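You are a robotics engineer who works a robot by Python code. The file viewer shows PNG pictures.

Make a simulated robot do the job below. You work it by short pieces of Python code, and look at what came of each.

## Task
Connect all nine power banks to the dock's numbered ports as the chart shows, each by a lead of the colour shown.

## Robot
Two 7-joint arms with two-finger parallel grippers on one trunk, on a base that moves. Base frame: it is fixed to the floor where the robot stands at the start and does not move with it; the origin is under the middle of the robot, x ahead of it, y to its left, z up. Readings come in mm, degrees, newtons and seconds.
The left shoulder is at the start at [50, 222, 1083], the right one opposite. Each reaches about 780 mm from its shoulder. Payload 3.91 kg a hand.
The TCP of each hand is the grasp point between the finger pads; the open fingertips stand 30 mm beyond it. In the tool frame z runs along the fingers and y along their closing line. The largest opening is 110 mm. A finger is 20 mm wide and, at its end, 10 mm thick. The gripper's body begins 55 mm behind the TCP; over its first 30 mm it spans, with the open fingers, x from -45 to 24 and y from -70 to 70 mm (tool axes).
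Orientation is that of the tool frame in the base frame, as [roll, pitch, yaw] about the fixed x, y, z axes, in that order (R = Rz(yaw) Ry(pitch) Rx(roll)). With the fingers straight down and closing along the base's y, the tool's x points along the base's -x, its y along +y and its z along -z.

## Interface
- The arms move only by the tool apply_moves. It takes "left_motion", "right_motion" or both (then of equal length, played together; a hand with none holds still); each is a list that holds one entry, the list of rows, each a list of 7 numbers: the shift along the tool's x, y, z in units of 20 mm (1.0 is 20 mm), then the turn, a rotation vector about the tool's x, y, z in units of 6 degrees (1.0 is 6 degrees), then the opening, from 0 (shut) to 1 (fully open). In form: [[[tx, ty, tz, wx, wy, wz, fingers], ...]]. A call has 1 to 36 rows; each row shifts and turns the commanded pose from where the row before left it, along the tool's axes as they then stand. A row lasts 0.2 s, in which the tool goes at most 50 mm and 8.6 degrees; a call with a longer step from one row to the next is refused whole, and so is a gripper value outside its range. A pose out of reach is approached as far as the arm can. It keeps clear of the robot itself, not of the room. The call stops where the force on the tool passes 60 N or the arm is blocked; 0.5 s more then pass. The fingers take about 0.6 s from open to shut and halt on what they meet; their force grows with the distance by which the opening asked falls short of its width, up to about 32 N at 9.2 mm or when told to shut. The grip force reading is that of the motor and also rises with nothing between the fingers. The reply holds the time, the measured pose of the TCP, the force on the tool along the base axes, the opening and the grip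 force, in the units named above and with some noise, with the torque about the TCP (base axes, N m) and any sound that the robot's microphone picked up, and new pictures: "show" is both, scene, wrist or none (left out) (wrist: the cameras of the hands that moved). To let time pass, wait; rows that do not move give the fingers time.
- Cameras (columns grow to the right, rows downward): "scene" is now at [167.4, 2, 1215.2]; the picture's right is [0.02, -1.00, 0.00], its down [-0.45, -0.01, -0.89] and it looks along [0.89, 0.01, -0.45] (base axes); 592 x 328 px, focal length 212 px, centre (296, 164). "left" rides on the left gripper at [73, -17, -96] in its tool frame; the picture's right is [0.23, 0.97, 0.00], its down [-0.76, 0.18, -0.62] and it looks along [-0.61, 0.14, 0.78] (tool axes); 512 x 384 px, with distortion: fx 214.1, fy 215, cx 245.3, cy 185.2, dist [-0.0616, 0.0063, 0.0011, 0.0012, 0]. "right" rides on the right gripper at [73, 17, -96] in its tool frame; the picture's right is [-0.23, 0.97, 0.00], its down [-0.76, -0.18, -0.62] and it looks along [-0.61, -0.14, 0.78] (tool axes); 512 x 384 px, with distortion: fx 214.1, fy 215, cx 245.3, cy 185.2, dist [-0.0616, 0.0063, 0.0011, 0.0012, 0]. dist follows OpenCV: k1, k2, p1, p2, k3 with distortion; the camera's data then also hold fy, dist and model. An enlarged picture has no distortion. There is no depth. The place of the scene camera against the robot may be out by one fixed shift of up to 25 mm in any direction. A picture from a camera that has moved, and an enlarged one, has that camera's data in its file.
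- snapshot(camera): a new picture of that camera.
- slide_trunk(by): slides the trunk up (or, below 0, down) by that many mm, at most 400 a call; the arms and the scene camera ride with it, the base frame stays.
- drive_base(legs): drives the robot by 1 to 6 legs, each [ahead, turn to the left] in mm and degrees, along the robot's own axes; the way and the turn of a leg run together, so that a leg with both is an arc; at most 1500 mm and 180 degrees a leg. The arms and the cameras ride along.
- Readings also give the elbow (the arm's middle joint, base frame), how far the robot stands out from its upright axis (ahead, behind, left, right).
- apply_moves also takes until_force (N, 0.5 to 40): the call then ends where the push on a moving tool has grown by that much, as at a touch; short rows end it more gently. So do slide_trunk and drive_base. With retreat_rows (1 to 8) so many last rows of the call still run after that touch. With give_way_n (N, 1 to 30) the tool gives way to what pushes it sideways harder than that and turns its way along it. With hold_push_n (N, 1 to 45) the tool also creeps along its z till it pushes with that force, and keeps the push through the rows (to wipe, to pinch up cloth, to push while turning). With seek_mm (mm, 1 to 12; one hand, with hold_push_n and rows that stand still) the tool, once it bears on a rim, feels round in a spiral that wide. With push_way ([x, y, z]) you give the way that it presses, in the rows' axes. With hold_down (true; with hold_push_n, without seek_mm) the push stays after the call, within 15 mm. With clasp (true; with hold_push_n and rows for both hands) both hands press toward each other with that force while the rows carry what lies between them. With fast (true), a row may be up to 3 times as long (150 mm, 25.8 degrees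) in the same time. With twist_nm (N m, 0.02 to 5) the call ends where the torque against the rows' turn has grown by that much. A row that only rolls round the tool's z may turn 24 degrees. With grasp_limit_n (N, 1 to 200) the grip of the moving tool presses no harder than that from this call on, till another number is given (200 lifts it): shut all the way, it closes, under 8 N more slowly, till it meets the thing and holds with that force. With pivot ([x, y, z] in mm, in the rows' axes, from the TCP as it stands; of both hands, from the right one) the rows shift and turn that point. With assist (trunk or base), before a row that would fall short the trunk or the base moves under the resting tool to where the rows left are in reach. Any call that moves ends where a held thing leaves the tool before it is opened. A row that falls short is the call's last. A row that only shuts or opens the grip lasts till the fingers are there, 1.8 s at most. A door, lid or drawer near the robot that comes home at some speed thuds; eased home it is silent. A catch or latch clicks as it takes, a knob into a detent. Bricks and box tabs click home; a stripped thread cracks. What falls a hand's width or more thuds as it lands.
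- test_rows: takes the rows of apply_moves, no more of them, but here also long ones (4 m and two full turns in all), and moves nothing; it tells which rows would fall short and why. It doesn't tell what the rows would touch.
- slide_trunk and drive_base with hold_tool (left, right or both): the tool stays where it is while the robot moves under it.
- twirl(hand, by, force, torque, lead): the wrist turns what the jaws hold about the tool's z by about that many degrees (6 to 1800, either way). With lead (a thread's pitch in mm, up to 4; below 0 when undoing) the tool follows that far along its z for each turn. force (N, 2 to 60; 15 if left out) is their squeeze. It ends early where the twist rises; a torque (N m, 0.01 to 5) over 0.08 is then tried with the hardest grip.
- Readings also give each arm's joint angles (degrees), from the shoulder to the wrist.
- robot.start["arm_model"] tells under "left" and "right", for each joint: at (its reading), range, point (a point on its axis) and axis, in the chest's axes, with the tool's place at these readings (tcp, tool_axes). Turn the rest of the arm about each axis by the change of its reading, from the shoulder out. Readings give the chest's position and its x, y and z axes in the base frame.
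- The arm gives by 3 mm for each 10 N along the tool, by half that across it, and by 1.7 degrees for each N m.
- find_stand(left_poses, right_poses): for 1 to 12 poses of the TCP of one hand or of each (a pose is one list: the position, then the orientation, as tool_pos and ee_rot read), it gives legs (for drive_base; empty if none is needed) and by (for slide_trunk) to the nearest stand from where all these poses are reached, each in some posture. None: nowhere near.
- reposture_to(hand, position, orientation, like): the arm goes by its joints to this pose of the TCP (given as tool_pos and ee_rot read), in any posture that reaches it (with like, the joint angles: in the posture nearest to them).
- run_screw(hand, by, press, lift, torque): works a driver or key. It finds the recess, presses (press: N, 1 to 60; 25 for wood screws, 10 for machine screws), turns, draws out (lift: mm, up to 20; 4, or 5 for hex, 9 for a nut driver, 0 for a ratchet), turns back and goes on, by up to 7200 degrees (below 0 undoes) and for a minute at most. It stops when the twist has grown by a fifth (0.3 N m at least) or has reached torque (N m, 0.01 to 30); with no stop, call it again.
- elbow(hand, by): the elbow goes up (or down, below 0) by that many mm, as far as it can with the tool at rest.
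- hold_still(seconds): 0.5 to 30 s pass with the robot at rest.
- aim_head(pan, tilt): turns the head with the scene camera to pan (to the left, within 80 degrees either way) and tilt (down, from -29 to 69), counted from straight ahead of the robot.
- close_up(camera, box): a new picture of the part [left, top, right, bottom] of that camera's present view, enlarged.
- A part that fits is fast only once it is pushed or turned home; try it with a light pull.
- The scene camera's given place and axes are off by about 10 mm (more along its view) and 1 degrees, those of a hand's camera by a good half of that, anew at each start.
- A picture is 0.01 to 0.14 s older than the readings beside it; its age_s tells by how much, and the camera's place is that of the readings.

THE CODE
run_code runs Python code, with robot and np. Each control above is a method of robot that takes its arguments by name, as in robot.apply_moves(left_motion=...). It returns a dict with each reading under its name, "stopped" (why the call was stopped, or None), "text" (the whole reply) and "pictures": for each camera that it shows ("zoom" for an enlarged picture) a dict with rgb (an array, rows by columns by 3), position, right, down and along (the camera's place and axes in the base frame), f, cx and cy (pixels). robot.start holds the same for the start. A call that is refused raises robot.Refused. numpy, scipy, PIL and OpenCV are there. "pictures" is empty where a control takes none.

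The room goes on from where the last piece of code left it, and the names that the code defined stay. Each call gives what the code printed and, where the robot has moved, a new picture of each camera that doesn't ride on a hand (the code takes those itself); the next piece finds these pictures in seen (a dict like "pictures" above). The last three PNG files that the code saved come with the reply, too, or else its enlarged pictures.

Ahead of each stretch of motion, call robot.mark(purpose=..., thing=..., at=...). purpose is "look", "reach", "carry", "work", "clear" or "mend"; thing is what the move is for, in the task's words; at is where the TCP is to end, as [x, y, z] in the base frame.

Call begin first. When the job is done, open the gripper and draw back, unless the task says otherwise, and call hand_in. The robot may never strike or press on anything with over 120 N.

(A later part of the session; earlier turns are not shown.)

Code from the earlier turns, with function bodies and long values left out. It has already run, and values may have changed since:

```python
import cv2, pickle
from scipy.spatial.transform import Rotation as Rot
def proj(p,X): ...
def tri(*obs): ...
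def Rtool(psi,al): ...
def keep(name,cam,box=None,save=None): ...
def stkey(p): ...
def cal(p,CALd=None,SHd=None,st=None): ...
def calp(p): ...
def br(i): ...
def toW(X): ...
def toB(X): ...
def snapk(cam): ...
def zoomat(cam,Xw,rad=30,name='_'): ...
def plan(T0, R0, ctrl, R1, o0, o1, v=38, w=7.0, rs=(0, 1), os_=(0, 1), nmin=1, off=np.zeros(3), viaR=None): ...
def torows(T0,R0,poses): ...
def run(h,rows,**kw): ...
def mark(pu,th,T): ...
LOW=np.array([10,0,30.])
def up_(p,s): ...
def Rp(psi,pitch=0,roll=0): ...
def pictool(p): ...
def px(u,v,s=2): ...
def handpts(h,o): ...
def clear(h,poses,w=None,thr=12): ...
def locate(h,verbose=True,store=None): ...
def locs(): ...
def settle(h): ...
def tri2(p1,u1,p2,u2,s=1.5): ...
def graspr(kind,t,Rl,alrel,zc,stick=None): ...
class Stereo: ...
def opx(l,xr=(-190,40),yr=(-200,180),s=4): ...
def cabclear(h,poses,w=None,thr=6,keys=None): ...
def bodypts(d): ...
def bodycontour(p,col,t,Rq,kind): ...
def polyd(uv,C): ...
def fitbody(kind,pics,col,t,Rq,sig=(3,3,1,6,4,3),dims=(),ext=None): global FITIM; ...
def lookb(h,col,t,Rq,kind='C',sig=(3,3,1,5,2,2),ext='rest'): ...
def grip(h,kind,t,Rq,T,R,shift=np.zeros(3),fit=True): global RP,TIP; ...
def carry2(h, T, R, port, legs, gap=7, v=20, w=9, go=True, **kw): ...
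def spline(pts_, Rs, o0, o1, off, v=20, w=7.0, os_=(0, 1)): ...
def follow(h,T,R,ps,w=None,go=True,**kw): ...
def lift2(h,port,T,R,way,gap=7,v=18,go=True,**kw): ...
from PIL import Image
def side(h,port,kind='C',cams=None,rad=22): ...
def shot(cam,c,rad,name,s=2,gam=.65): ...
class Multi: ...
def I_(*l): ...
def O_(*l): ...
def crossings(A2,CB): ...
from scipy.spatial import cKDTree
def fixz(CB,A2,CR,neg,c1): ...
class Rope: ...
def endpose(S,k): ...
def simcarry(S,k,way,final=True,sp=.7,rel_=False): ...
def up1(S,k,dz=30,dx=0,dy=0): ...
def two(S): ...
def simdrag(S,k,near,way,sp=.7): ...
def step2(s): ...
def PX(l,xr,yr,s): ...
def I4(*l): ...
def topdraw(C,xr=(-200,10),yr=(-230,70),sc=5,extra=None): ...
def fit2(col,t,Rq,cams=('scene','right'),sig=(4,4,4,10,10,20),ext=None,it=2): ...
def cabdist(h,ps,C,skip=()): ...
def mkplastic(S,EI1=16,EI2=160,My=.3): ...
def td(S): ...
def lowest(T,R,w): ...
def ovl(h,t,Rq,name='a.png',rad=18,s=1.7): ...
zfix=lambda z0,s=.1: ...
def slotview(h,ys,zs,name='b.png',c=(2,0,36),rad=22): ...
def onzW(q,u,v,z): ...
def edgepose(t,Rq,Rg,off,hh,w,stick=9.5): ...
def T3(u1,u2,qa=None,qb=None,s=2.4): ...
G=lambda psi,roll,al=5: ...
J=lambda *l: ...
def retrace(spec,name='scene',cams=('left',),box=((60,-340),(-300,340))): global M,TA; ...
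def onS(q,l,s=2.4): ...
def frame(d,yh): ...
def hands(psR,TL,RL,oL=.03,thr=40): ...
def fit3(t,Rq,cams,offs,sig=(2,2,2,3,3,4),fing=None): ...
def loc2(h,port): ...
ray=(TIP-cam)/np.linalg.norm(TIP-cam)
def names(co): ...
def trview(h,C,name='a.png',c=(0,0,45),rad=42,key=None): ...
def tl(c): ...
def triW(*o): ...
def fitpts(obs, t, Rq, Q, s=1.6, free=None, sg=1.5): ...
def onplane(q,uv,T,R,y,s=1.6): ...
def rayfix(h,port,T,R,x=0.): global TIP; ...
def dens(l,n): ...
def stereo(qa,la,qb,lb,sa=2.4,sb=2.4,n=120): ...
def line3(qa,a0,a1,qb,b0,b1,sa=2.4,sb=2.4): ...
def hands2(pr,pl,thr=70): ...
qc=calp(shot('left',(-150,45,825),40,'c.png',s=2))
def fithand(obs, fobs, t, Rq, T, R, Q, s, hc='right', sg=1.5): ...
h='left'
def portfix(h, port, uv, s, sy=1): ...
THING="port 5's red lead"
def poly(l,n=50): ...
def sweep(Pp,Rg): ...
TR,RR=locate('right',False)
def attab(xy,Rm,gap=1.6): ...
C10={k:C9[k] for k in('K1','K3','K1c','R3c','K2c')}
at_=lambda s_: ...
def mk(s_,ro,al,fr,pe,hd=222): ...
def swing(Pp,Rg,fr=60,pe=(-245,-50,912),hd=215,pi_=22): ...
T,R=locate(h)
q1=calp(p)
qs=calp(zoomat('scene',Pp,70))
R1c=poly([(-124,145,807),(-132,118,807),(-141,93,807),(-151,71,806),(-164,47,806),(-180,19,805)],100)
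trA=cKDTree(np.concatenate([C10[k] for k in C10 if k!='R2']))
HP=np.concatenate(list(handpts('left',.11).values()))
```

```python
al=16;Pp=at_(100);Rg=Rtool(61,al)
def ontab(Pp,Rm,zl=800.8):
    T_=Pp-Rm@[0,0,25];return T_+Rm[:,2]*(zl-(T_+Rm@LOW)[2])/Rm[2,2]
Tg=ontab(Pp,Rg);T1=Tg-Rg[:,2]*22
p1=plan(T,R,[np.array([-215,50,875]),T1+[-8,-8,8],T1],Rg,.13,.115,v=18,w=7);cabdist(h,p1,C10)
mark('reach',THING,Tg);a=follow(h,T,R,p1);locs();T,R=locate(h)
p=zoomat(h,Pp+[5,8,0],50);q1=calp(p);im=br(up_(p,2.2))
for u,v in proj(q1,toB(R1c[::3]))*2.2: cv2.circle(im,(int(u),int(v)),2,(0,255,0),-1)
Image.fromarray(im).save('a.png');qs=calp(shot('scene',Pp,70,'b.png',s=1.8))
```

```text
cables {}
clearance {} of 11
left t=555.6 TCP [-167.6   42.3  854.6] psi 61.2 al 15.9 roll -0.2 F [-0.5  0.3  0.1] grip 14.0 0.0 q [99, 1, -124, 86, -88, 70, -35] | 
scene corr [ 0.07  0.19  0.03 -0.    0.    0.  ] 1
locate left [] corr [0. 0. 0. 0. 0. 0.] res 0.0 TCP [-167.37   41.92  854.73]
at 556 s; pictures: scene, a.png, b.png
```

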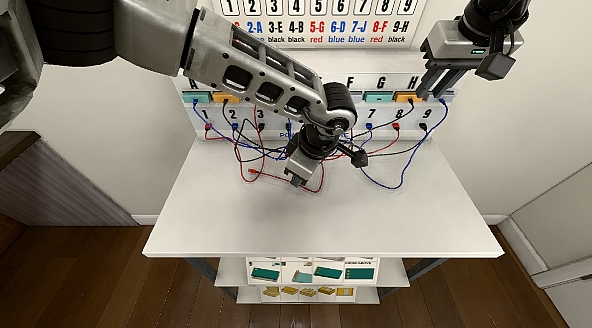

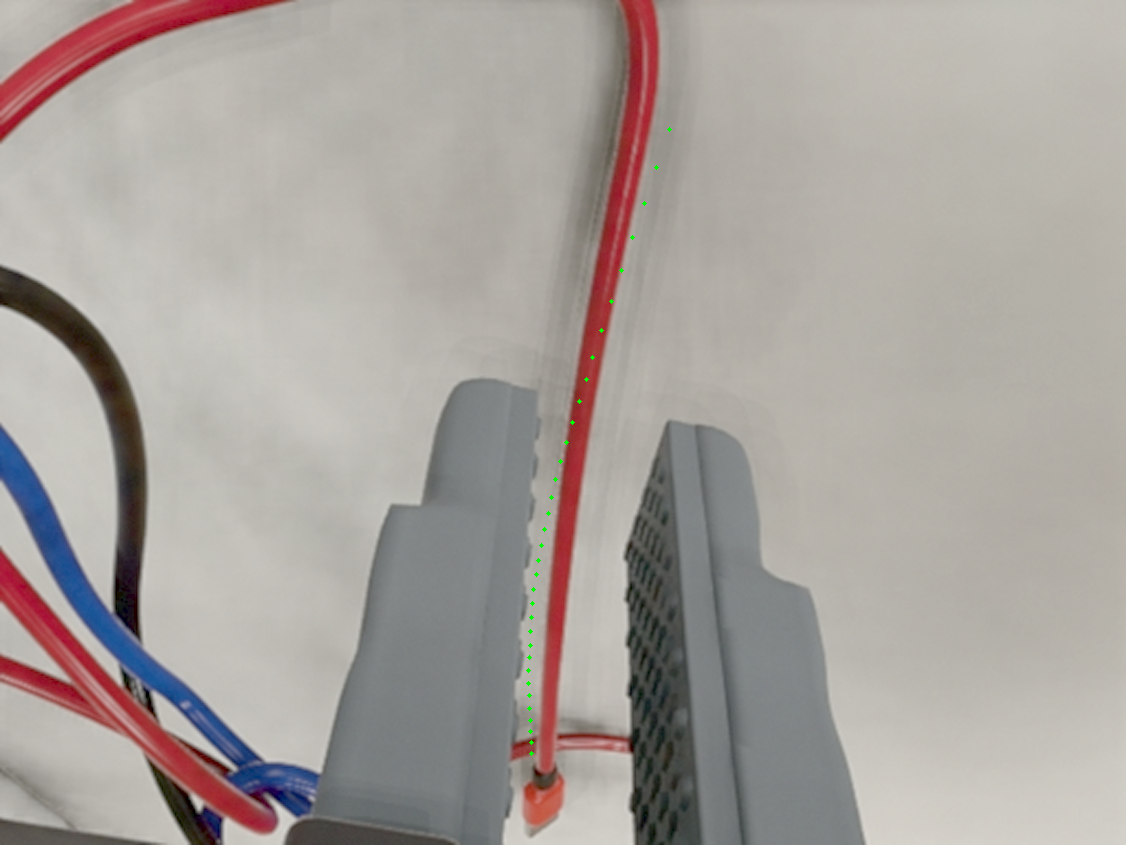

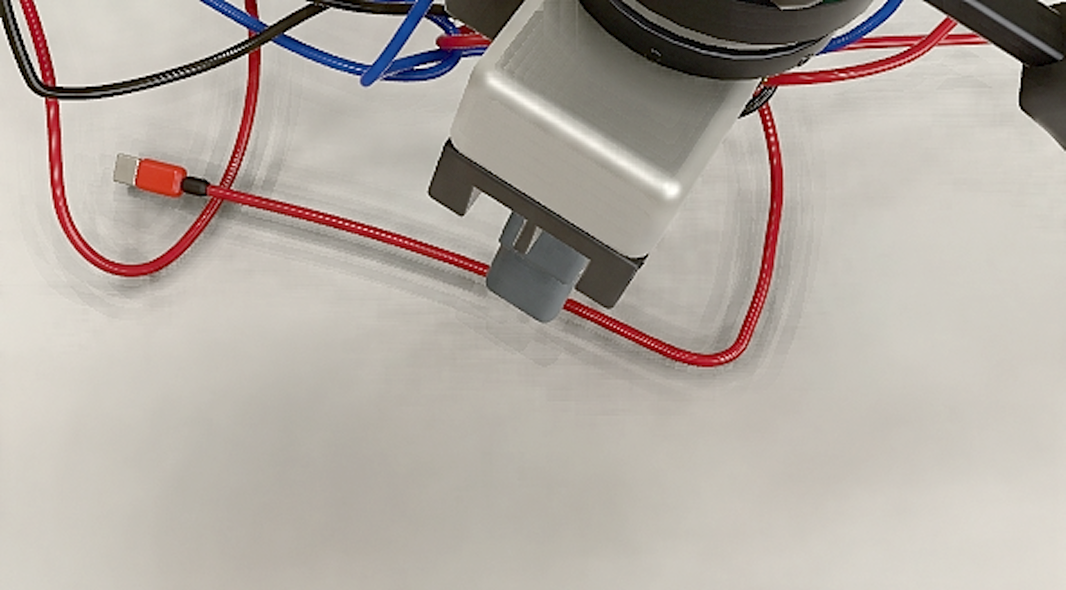

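```python
Rr_=stereo(qs,[208,188,300,212,400,240,487,270,570,305,660,345],q1,[546,770,552,660,566,520,588,370,615,220,636,110],sa=1.8,sb=2.2,n=30);print(np.round(Rr_[::3],1).tolist())
j=np.argmin(np.linalg.norm(Rr_[:,:2]-Pp[:2],axis=1));lat=(Rr_[j]-Pp)@Rg[:,1];print(Rr_[j],lat)
Pp2=Pp+Rg[:,1]*lat;Pp2[2]=min(Rr_[j][2],809);Tg=ontab(Pp2,Rg,801.0)
ps=plan(T,R,[Tg-Rg[:,2]*10,Tg],Rg,.115,.105,v=5,w=2)+[(Tg+[0,0,-1.2],Rg,.105)]
a=run(h,torows(T,R,ps),until_force=3);settle(h);T,R=locate(h);print((T+R@LOW)[2],R.T@(Pp2-T))
a=run(h,torows(T,R,[(T+[0,0,.3],R,0)]));settle(h);T,R=locate(h)
Image.fromarray(br(up_(zoomat(h,Pp+[0,0,5],35),1.8))).save('a.png')
```

```text
err [0.2 0.4 0.5] len 135.0
[[-127.7, 144.1, 811.1], [-131.9, 130.3, 810.0], [-136.9, 116.3, 811.0], [-141.8, 102.7, 811.4], [-146.6, 89.3, 811.3], [-151.5, 76.2, 810.7], [-156.5, 63.4, 809.8], [-161.6, 51.0, 807.7], [-166.8, 38.7, 805.8], [-172.2, 26.7, 804.3]]
[-161.56   50.95  807.75] -0.2757429326741781
left t=557.8 TCP [-163.4   46.5  831.5] psi 60.8 al 16.2 roll 0.3 F [0.7 0.5 0.1] grip 12.1 0.1 q [96, 0, -126, 84, -90, 68, -36] | stopped in row 7 (left hand): the force on the tool changed by as much
locate left [] corr [0. 0. 0. 0. 0. 0.] res 0.0 TCP [-163.72   46.24  832.86]
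801.2544743345401 [ 0.58  0.3  25.99]
left t=558.1 TCP [-163.4   46.5  831.5] psi 60.8 al 16.2 roll 0.3 F [-0.6 -0.1  0.5] grip 2.0 32.0 q [96, 0, -126, 84, -90, 68, -36] | 
locate left [] corr [0. 0. 0. 0. 0. 0.] res 0.0 TCP [-163.77   46.15  832.86]
at 558 s; pictures: scene, a.png
```

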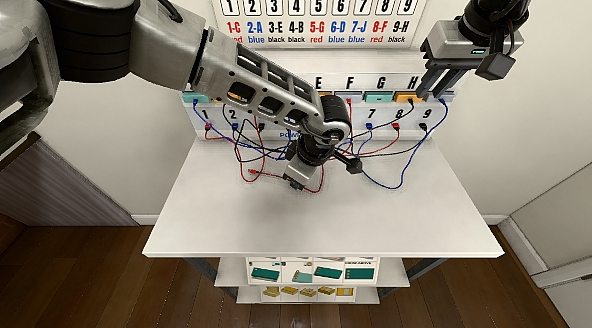

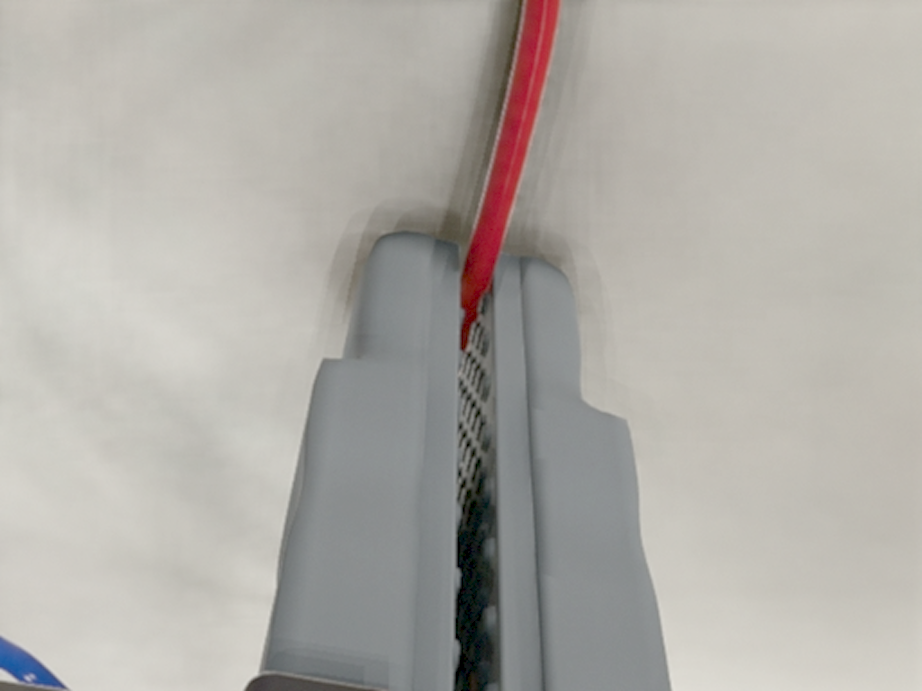

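```python
OFF=np.array([0,0,26.]);P0=T+R@OFF
p2=spline([P0,P0+[-7,-9,22],(-192,8,852),(-208,-4,866)],[R,Rp(62,-8,0)@Rtool(0,al),Rp(70,-10,0)@Rtool(0,al),Rp(88,-8,2)@Rtool(0,al)],0,0,OFF,v=11,w=5)
cabdist(h,p2,C10)
def swing2(Pa,Ra,fr=28,pe=(-212,-52,895),hd=222,pi_=-2):
    return spline([Pa,(-222,-14,882),(-224,-34,893),pe],[Ra,Rp(125,2,8)@Rtool(0,al),Rp(175,8,17)@Rtool(0,al),Rp(hd,pi_,fr)@Rtool(0,al)],0,0,OFF,v=14,w=6)
p3=swing2(p2[-1][0]+p2[-1][1]@OFF,p2[-1][1]);cabdist(h,p3,C10);hands2([(TR,RR,.2)],p2+p3);print(len(p2),len(p3))
print(robot.test_rows(left_motion=[torows(T,R,p2[1::2]+p2[-1:]+p3)])['text'][:200])
mark('carry',THING+', to the right hand',p3[-1][0]);a=follow(h,T,R,p2,3)
locs();qs=calp(shot('scene',(-170,60,835),100,'b.png',s=2.2));Image.fromarray(br(up_(snapk('left'),1.6))).save('c.png')
```

```text
cables {}
cables {}
hand gap [100, 93, 78, 66, 52, 38, 29, 26, 25, 25, 27, 26, 25, 32, 40, 47, 53, 58, 66, 77, 88, 99, 108, 111, 113, 117, 122, 127, 128, 129, 131, 132, 133]
11 22
every row is in reach
clearance {('fing', 'table'): (8.9, 0)} of 11
left t=561.0 TCP [-207.   -14.8  889.5] psi 88.5 al 23.8 roll 1.6 F [ 0.7  0.8 -0.2] grip 2.0 32.1 q [96, -12, -116, 73, -79, 90, -11] | 
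scene corr [0. 0. 0. 0. 0. 0.] 0
at 561 s; pictures: scene, b.png, c.png
```

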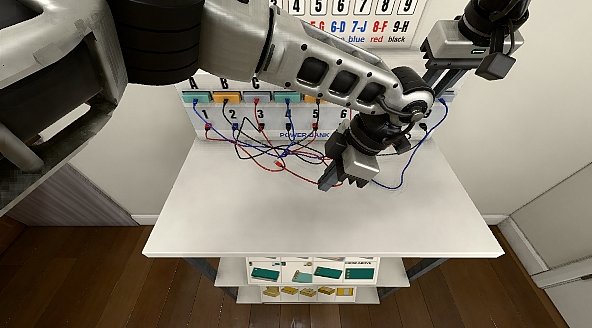

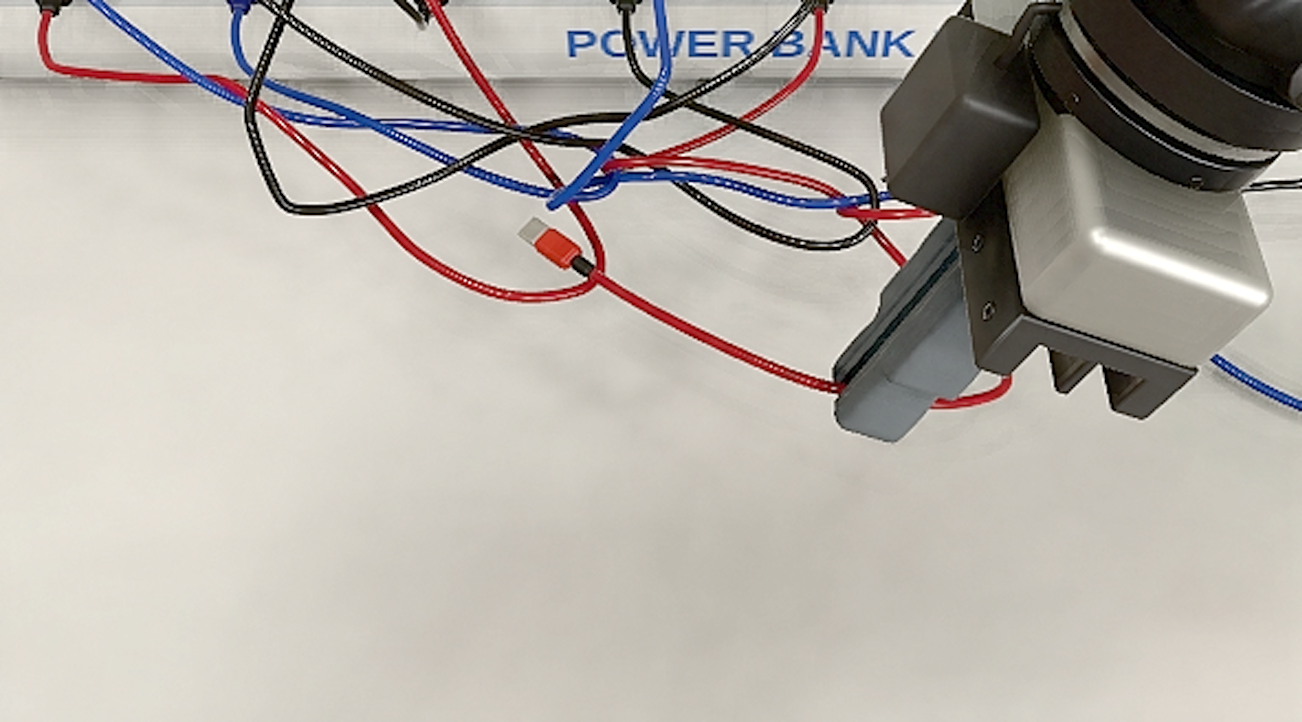

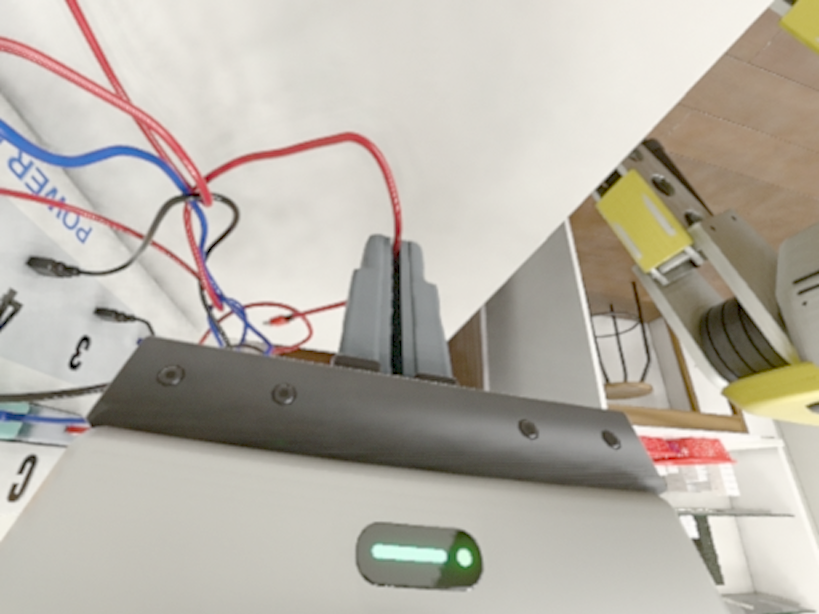

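```python
ql=calp(snapk('left'));Xc,e=triW((qs,*px(597,275,2.2)),(ql,*px(302,314,1.6)));print(Xc,e)
shot('scene',Xc,14,'a.png',s=1.8);shot('left',Xc,18,'b.png',s=1.8)
```

```text
[-162.97   76.43  865.2 ] [2.7, 2.7]
at 561 s; pictures: a.png, b.png
```

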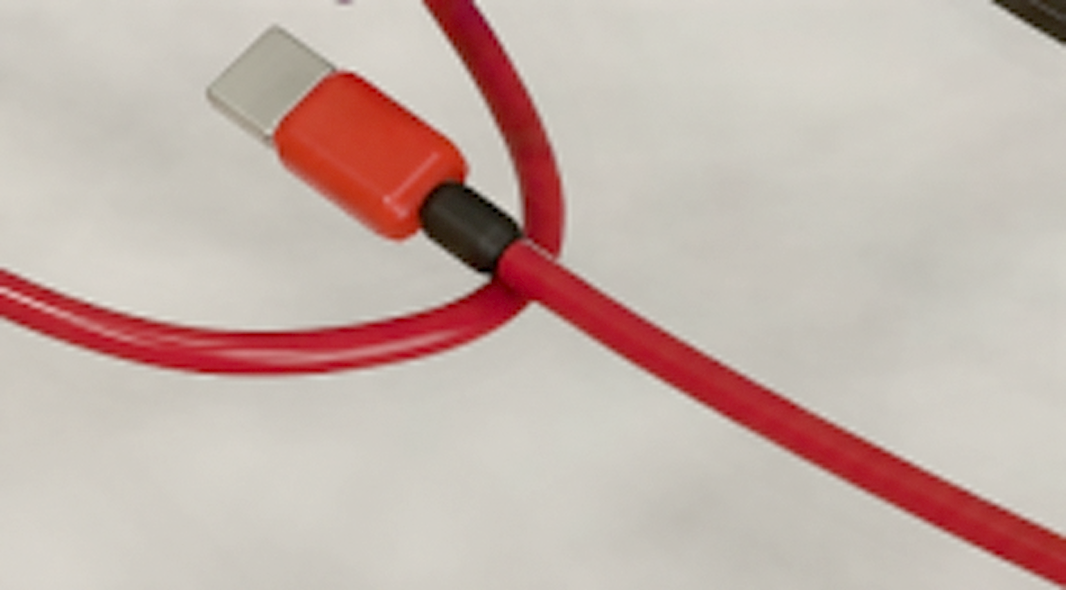

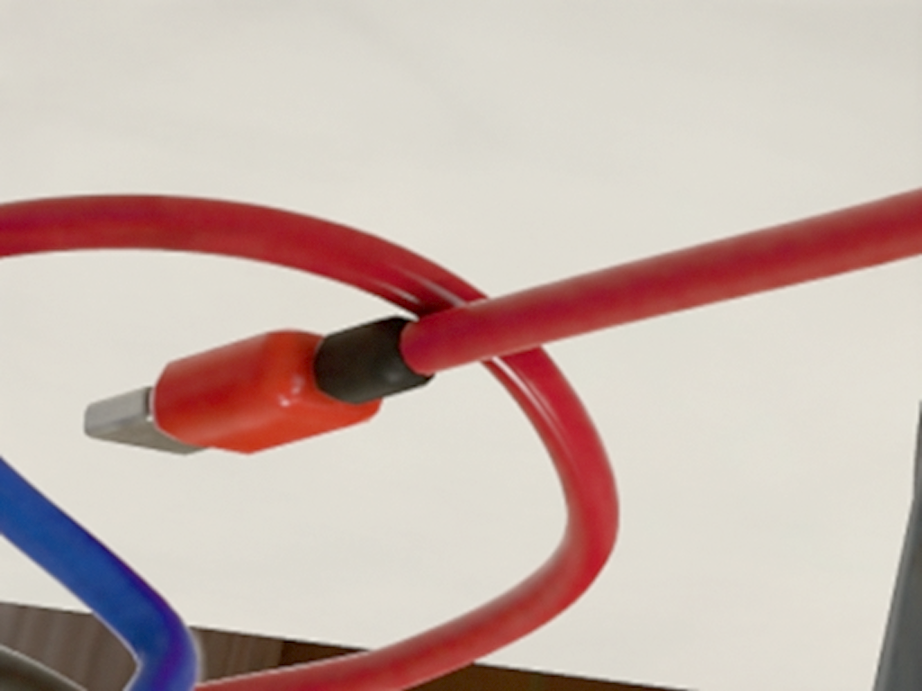

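```python
import inspect
c=(-165,70,860)
q1=shot('scene',(-150,70,860),130,'a.png',2)
q2=shot('left',c,55,'b.png',2)
q3=shot('scene',c,45,'c.png',2)
print(q1['rgb'].shape,q2['rgb'].shape)
```

```text
(328, 592, 3) (384, 512, 3)
at 561 s; pictures: a.png, b.png, c.png
```

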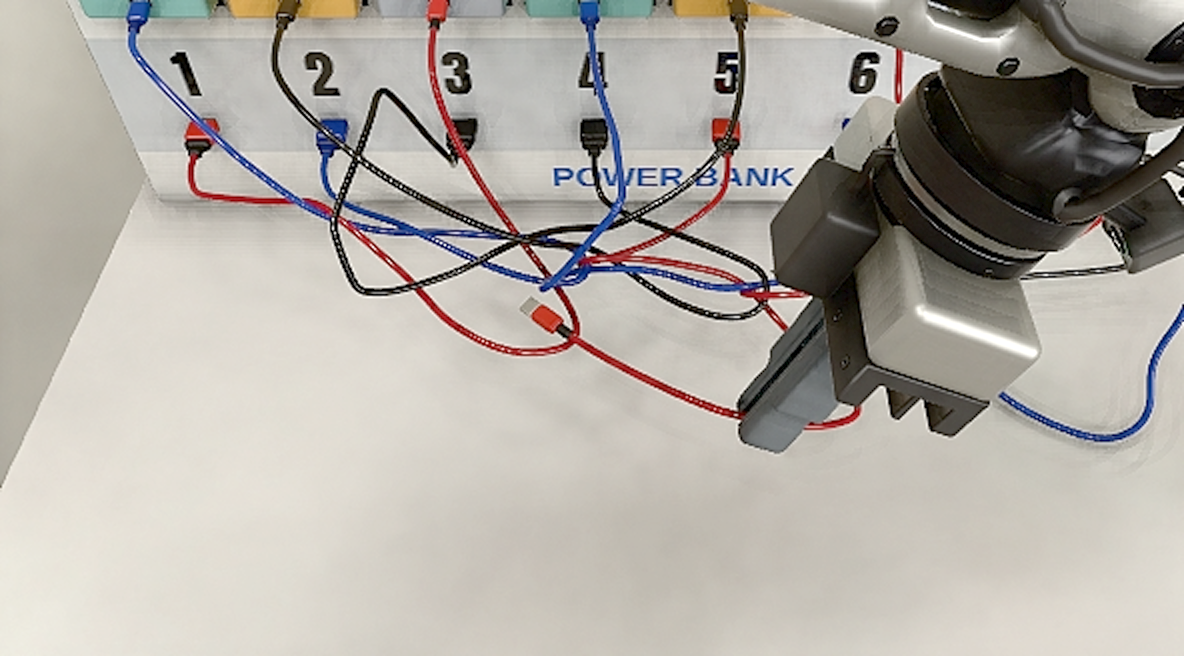

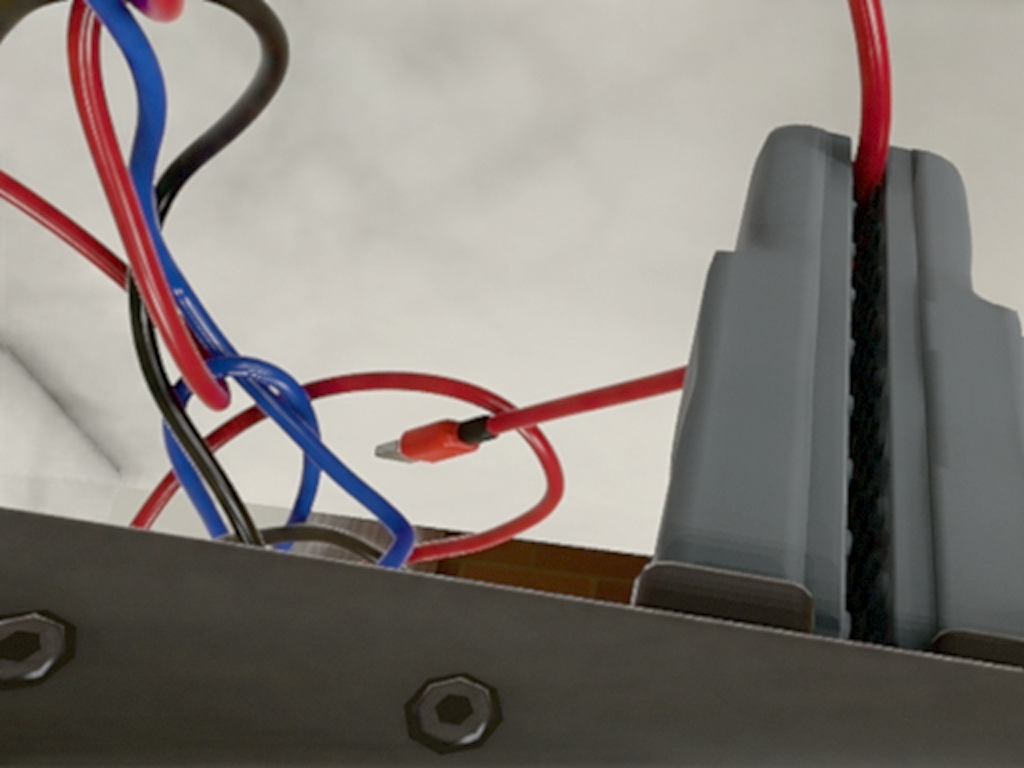

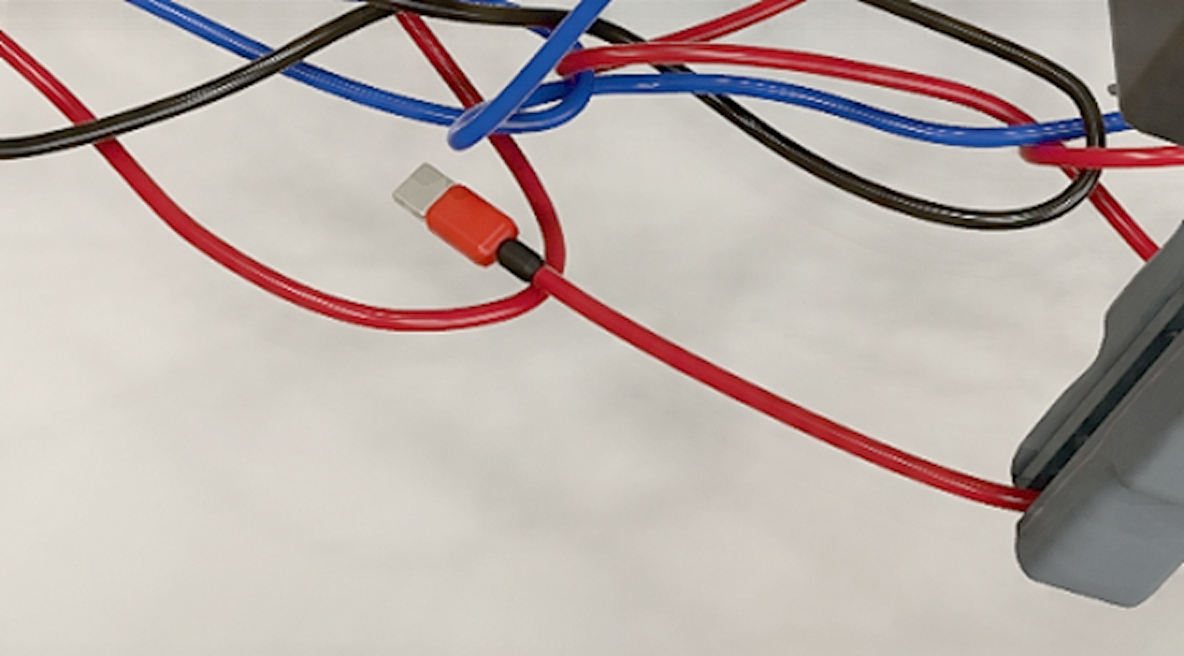

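```python
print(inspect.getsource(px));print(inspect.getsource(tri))
X,e=triW((q2,*px(503,422,2)),(q3,*px(543,281,2)));print(X,e)
qa=shot('left',X,16,'a.png',2)
qb=shot('scene',X,16,'b.png',2)
qc=shot('right',X,60,'c.png',2)
print(qa['f'],qb['f'],qc['f'],toW(qa['position']),toW(qb['position']),toW(qc['position']))
```

```text
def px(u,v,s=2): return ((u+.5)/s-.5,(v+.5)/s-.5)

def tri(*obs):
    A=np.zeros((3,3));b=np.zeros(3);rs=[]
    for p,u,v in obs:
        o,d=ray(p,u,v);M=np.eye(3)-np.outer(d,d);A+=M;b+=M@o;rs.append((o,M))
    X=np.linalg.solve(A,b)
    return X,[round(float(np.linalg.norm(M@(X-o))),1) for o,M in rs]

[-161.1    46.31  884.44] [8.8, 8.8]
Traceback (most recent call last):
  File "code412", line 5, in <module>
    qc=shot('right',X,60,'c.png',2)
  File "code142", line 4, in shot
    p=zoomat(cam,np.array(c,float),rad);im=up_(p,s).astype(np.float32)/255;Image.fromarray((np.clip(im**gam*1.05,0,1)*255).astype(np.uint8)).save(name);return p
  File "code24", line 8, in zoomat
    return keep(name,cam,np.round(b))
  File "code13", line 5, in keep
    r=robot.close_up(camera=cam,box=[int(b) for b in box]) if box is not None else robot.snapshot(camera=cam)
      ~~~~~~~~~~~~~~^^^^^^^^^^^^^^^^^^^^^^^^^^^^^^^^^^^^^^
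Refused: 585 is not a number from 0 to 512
at 561 s; pictures: a.png, b.png
```

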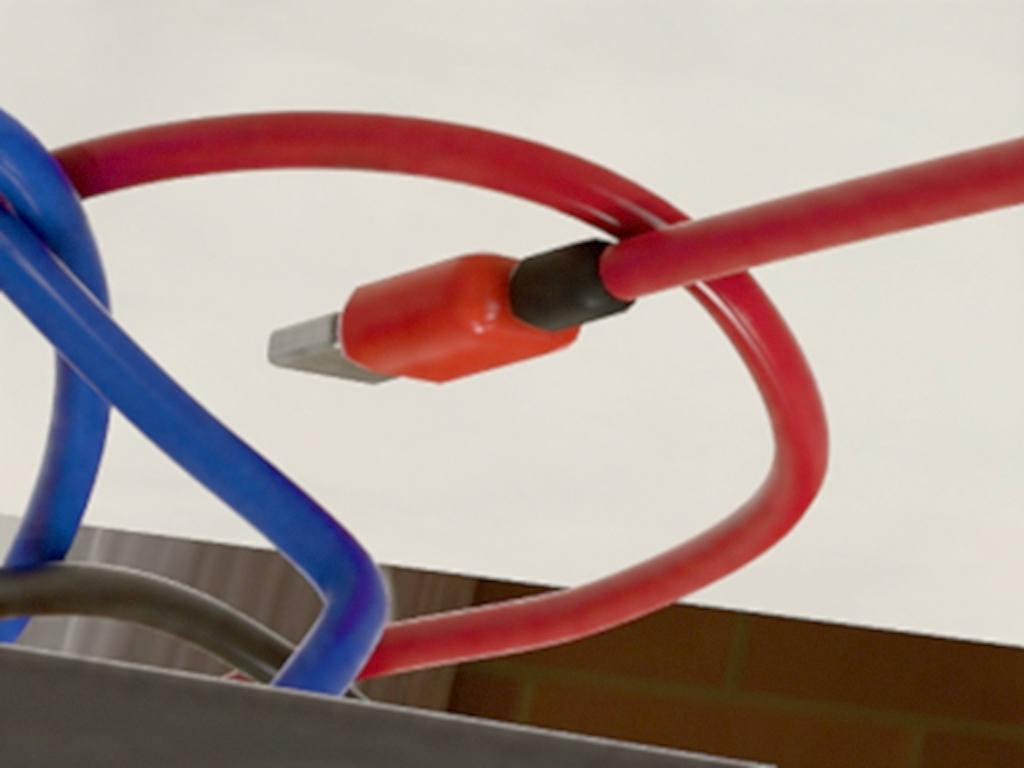

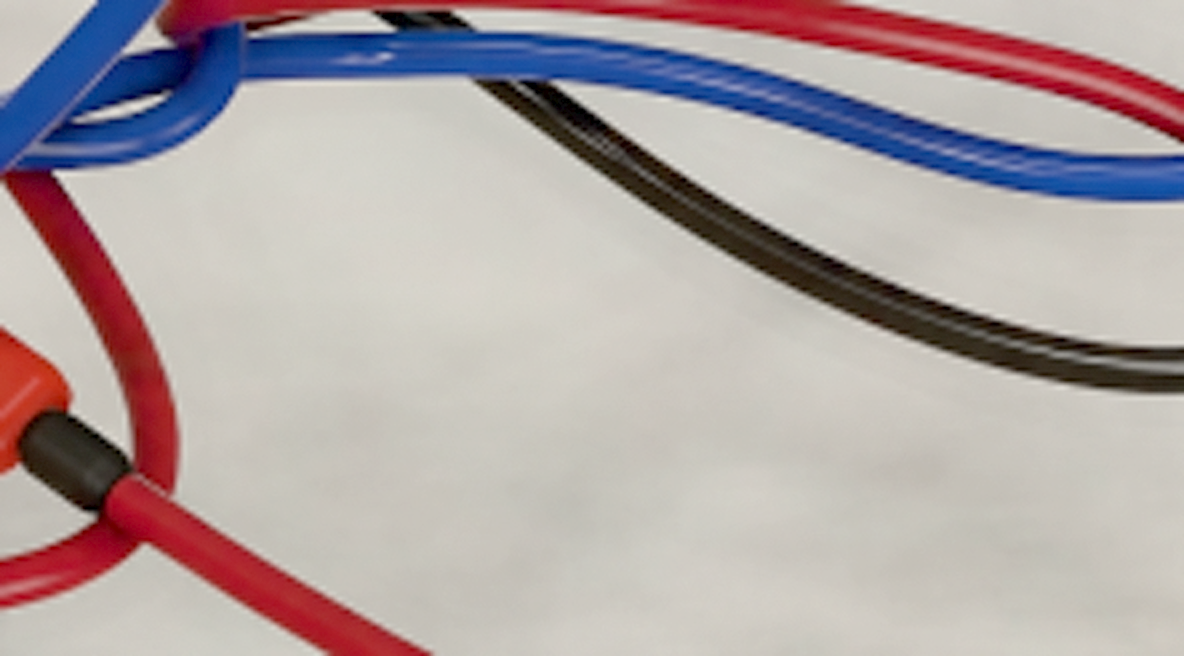

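```python
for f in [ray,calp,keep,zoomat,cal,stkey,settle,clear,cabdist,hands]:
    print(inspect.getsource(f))
print(triW((q2,*px(378,450,2)),(q3,*px(408,178,2))))
print(triW((q2,*px(488,428,2)),(q3,*px(538,274,2))))
print(triW((q2,*px(462,432,2)),(q3,*px(503,250,2))))
print(pictool(snapk('left')))
```

```text
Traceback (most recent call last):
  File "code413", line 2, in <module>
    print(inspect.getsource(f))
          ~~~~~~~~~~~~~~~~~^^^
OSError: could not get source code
at 561 s; pictures: none, as the robot has not moved
```

```python
print(triW((q2,*px(378,450,2)),(q3,*px(408,178,2))))
print(triW((q2,*px(488,428,2)),(q3,*px(538,274,2))))
print(triW((q2,*px(462,432,2)),(q3,*px(503,250,2))))
print(pictool(snapk('left')))
```

```text
(array([-139.28,   69.94,  882.77]), [10.1, 10.1])
(array([-159.43,   47.33,  884.86]), [8.4, 8.4])
(array([-154.63,   53.19,  884.08]), [9.0, 9.0])
(array([-207.22,  -15.01,  890.43]), array([[-0.04, -1.  , -0.02],
       [-0.91,  0.02,  0.41],
       [-0.4 ,  0.03, -0.91]]))
at 561 s; pictures: none, as the robot has not moved
```

```python
c2,c3,c1=calp(q2),calp(q3),calp(q1)
print('tip',triW((c2,*px(378,450,2)),(c3,*px(408,178,2))))
print('relief end',triW((c2,*px(488,428,2)),(c3,*px(538,274,2))))
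print('relief st',triW((c2,*px(462,432,2)),(c3,*px(503,250,2))))
print('cross',triW((c2,*px(520,418,2)),(c3,*px(545,285,2))))
la=[(215,440),(260,410),(310,390),(380,381),(440,385),(490,400),(525,425),(548,460),(553,495),(535,520),(490,540),(430,552)]
lb=[(110,150),(150,195),(200,243),(270,285),(350,312),(430,321),(500,312),(540,292),(555,255),(545,210),(520,165),(470,95),(410,20)]
Cx=stereo(c2,la,c3,lb,2,2,40);print(Cx[::3].round(0))
print(toW(c2['position']),toW(c3['position']))
```

```text
tip (array([-137.35,  100.51,  864.  ]), [0.0, 0.0])
relief end (array([-159.26,   78.46,  865.55]), [0.0, 0.0])
relief st (array([-153.99,   84.21,  864.84]), [0.3, 0.3])
cross (array([-163.13,   76.94,  864.76]), [1.8, 1.8])
err [ 0.3  6.9 18.6] len 158.0
[[ -95.  158.  839.]
 [ -97.  159.  835.]
 [-101.  159.  832.]
 [-112.  150.  831.]
 [-123.  141.  833.]
 [-134.  131.  836.]
 [-145.  117.  842.]
 [-156.  102.  850.]
 [-164.   90.  860.]
 [-170.   84.  869.]
 [-172.   76.  879.]
 [-168.   75.  885.]
 [-161.   78.  887.]
 [-154.   81.  888.]]
[-190.18 -129.88  949.93] [-459.77   49.82 1218.27]
at 561 s; pictures: none, as the robot has not moved
```

```python
qL=shot('left',(-150,105,860),42,'a.png',2);cL=calp(qL)
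qS=shot('scene',(-135,110,860),55,'b.png',2);cS=calp(qS)
def epi(ca,pa,cb,lb,s=2):
    B=dens(lb,600);out=[]
    for (u,v) in pa:
        o,d=ray(ca,*px(u,v,s));d=d/np.linalg.norm(d);sg=[];Xs=[]
        for (u2,v2) in B:
            o2,d2=ray(cb,*px(u2,v2,s));n=np.cross(d,d2);n/=np.linalg.norm(n);sg.append((o2-o)@n)
        sg=np.array(sg);ix=np.nonzero(sg[1:]*sg[:-1]<0)[0]
        print((u,v),[(tuple(B[i].round().astype(int).tolist()),triW((ca,*px(u,v,s)),(cb,*px(*B[i],s)))[0].round(0).tolist()) for i in ix], 'min',np.abs(sg).min().round(1))
lb2=[(0,35),(60,100)]+lb
epi(c2,[(150,510),(175,480)]+la,c3,lb2)
```

```text
(150, 510) [] min 11.3
(175, 480) [] min 5.3
(215, 440) [((8, 45), [-81.0, 179.0, 838.0]), ((429, 44), [-110.0, 99.0, 867.0])] min 0.0
(260, 410) [((71, 111), [-93.0, 167.0, 833.0]), ((471, 96), [-118.0, 91.0, 863.0])] min 0.1
(310, 390) [((130, 173), [-106.0, 155.0, 831.0]), ((508, 147), [-127.0, 85.0, 860.0])] min 0.1
(380, 381) [((201, 244), [-125.0, 140.0, 833.0]), ((544, 207), [-140.0, 79.0, 860.0])] min 0.0
(440, 385) [((287, 292), [-141.0, 122.0, 840.0]), ((555, 256), [-150.0, 76.0, 860.0])] min 0.0
(490, 400) [((386, 318), [-155.0, 104.0, 849.0]), ((538, 294), [-159.0, 79.0, 860.0])] min 0.0
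(525, 425) [] min 0.6
(548, 460) [] min 0.7
(553, 495) [((389, 319), [-170.0, 101.0, 868.0]), ((537, 295), [-172.0, 78.0, 876.0])] min 0.0
(535, 520) [((299, 297), [-167.0, 115.0, 869.0]), ((554, 260), [-171.0, 75.0, 882.0])] min 0.0
(490, 540) [((206, 248), [-157.0, 130.0, 869.0]), ((546, 211), [-164.0, 76.0, 886.0])] min 0.0
(430, 552) [((139, 182), [-144.0, 143.0, 870.0]), ((513, 155), [-154.0, 81.0, 888.0])] min 0.1
at 561 s; pictures: a.png, b.png
```

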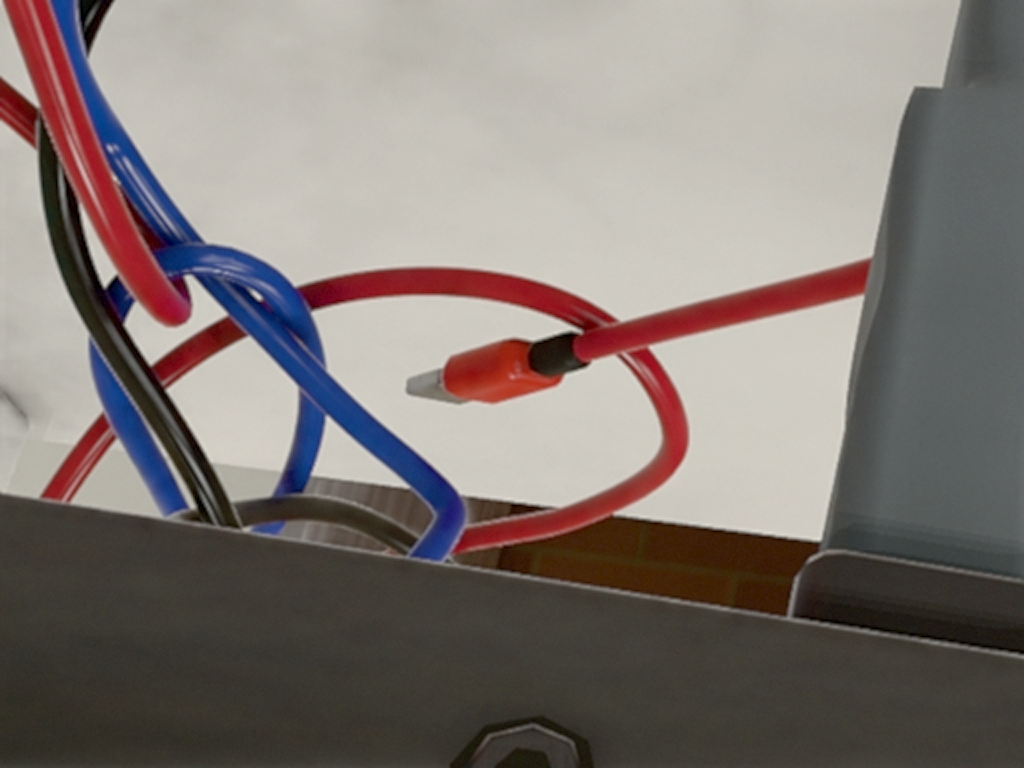

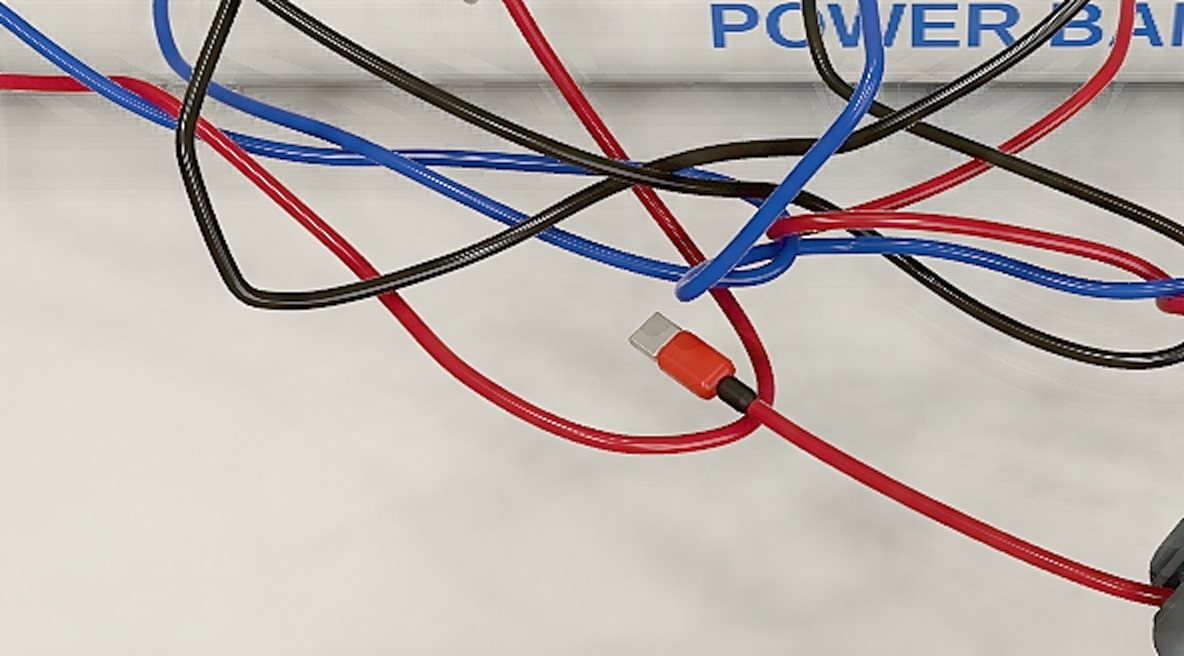

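```python
print('B2 kink',triW((c2,*px(408,535,2)),(c3,*px(458,140,2))))
h='left'
T,R=pictool(snapk('left'));Pa=T+R@OFF;print(Pa,Rot.from_matrix(R@Rtool(0,al).T).as_euler('ZYX',degrees=True))
print(robot.start['arm_model']['left'])
for hd,pi_,ro,pe in [(95,-32,2,(-208,28,895)),(95,-25,2,(-208,28,895)),(105,-30,2,(-205,28,898)),(100,-38,2,(-208,25,893))]:
    ps=spline([Pa,pe],[R,Rp(hd,pi_,ro)@Rtool(0,al)],0,0,OFF,v=10,w=5)
    print(hd,pi_,robot.test_rows(left_motion=[torows(T,R,ps)])['text']);clear(h,ps);cabdist(h,ps,C10)
```

```text
B2 kink (array([-147.77,   90.45,  883.1 ]), [0.7, 0.7])
[-207.71   -4.47  866.67] [88.33 -7.87  1.81]
{'at': [148.16, 28.41, -105.98, 75.19, -43.15, 115.16, -129.65], 'range': [[-66.0, 170.0], [-23.0, 147.0], [-147.0, 147.0], [2.0, 144.0], [-164.0, 164.0], [-115.0, 115.0], [-172.0, 172.0]], 'point': [[50.0, 157.8, 0.0], [50.0, 222.2, 0.0], [91.4, 264.7, 66.7], [197.6, 346.9, 227.2], [257.4, 296.3, 279.7], [370.6, 160.1, 363.2], [370.6, 160.0, 308.2]], 'axis': [[0.0, -1.0, 0.0], [-0.8496, 0.0, 0.5275], [-0.4639, -0.4758, -0.7472], [0.7477, 0.2421, -0.6184], [-0.578, 0.6958, -0.4264], [0.7692, 0.6391, 0.0003], [-0.0011, 0.0009, 1.0]], 'slides': [False, False, False, False, False, False, False], 'tcp': [370.8, 159.9, 173.2], 'tool_axes': [[-1.0, -0.0012, -0.0011], [-0.0012, 1.0, -0.0009], [0.0011, -0.0009, -1.0]]}
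95 -32 every row is in reach
clearance {} of 5
cables {}
95 -25 every row is in reach
clearance {} of 4
cables {}
105 -30 every row is in reach
clearance {} of 5
cables {}
100 -38 left hand would fall short: row 6 (row 6: joint 2, 6 at its end (1 is at the shoulder); short by 2.0 mm and 4.0 degrees; no clear posture reaches the last pose from here; it does with the base 100.0 mm ahead and 0.0 to the left; it does with the tool turned by [-4.0, -12.0, -8.0] degrees about the base axes; with assist the robot looks for a place from which the rows are in reach)
clearance {} of 6
cables {}
at 561 s; pictures: scene
```

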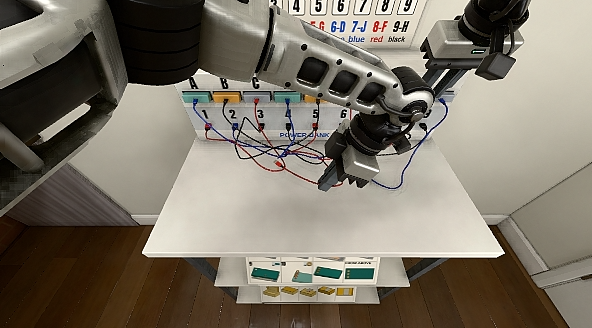

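```python
pe=(-208,28,896);Re=Rp(100,-31,2)@Rtool(0,al)
ps=spline([Pa,(-209,14,876),pe],[R,Rp(93,-18,2)@Rtool(0,al),Re],0,0,OFF,v=10,w=5)
mark('mend','red lead of port 5',ps[-1][0])
a=follow(h,T,R,ps,until_force=4)
T,R=pictool(snapk('left'));Pa=T+R@OFF;print(Pa)
q1=shot('scene',(-150,90,870),110,'a.png',2)
q2=shot('left',(-170,110,885),55,'b.png',2)
```

```text
clearance {} of 5
left t=562.9 TCP [-205.9    9.   914.2] psi 101.0 al 47.0 roll 1.6 F [-0.  -0.6 -1. ] grip 2.0 32.5 q [93, -22, -123, 53, -72, 112, -10] | 
[-210.61   26.2   897.35]
at 564 s; pictures: scene, a.png, b.png
```

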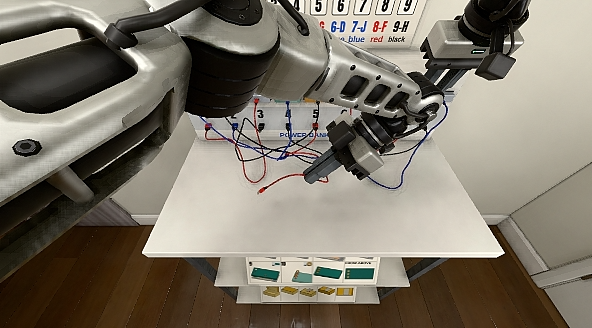

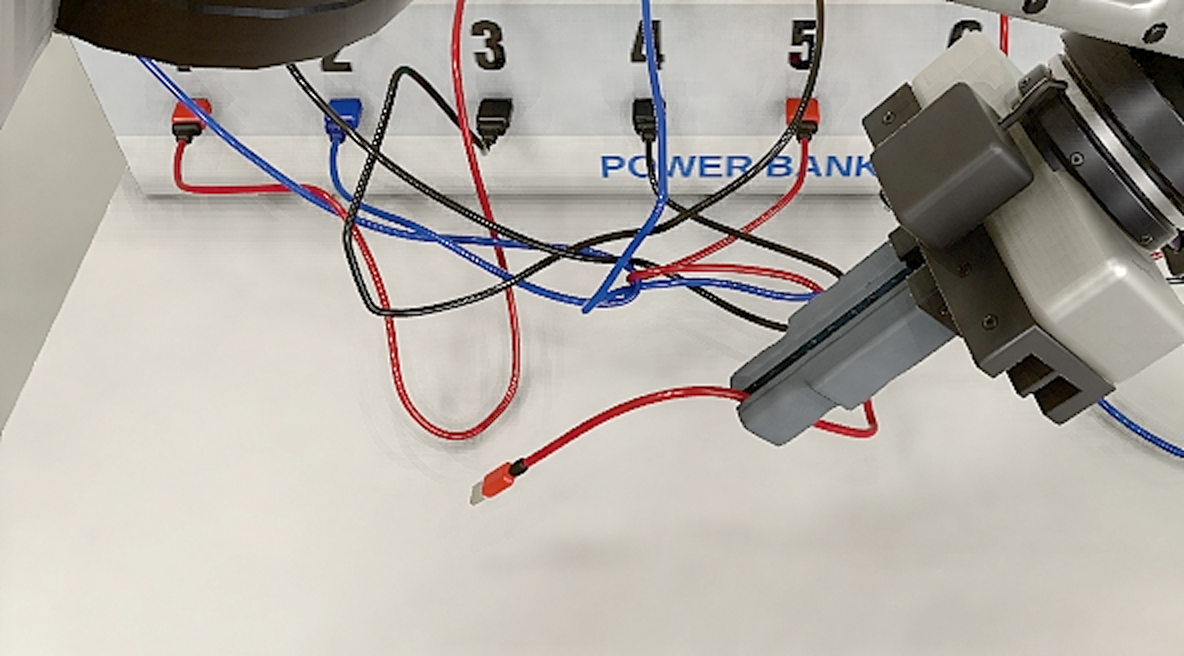

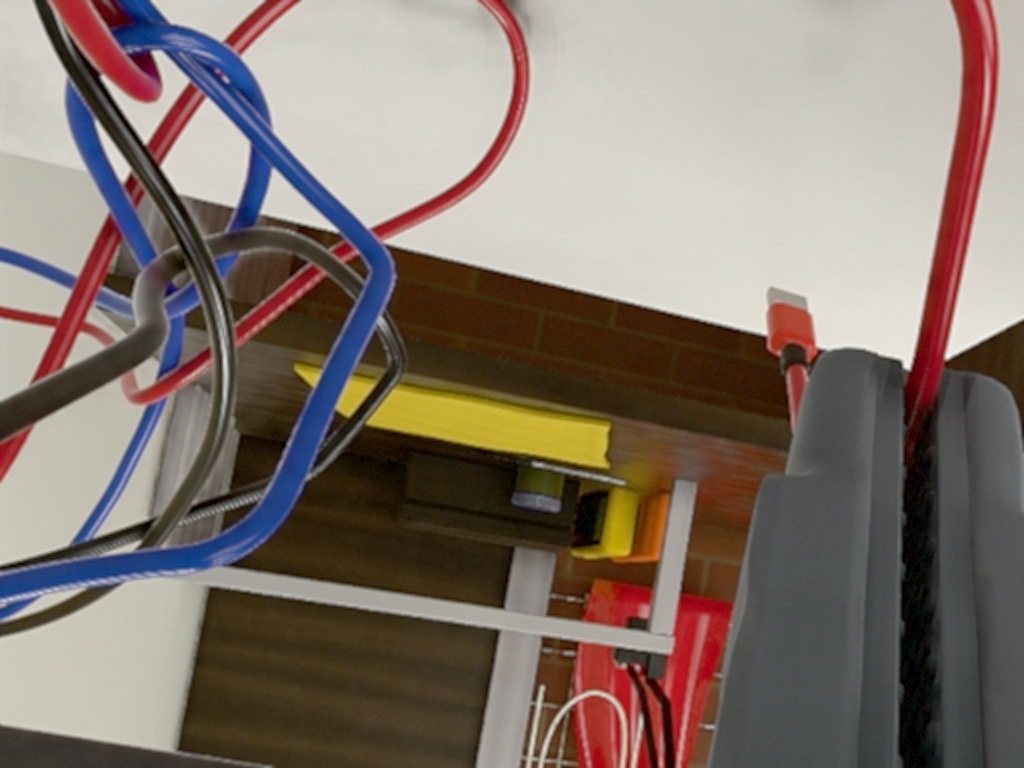

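```python
c1,c2=calp(q1),calp(q2)
tp,e=triW((c1,*px(474,495,2)),(c2,*px(787,292,2)));print('tip',tp,e)
re_,e=triW((c1,*px(525,463,2)),(c2,*px(795,366,2)));print('relief',re_,e)
m=(tp+re_)/2
qa=shot('scene',m,17,'a.png',2);qb=shot('left',m,17,'b.png',2)
```

```text
tip [-215.42  129.96  850.75] [0.7, 0.7]
relief [-214.9   109.53  870.16] [0.6, 0.6]
at 564 s; pictures: a.png, b.png
```

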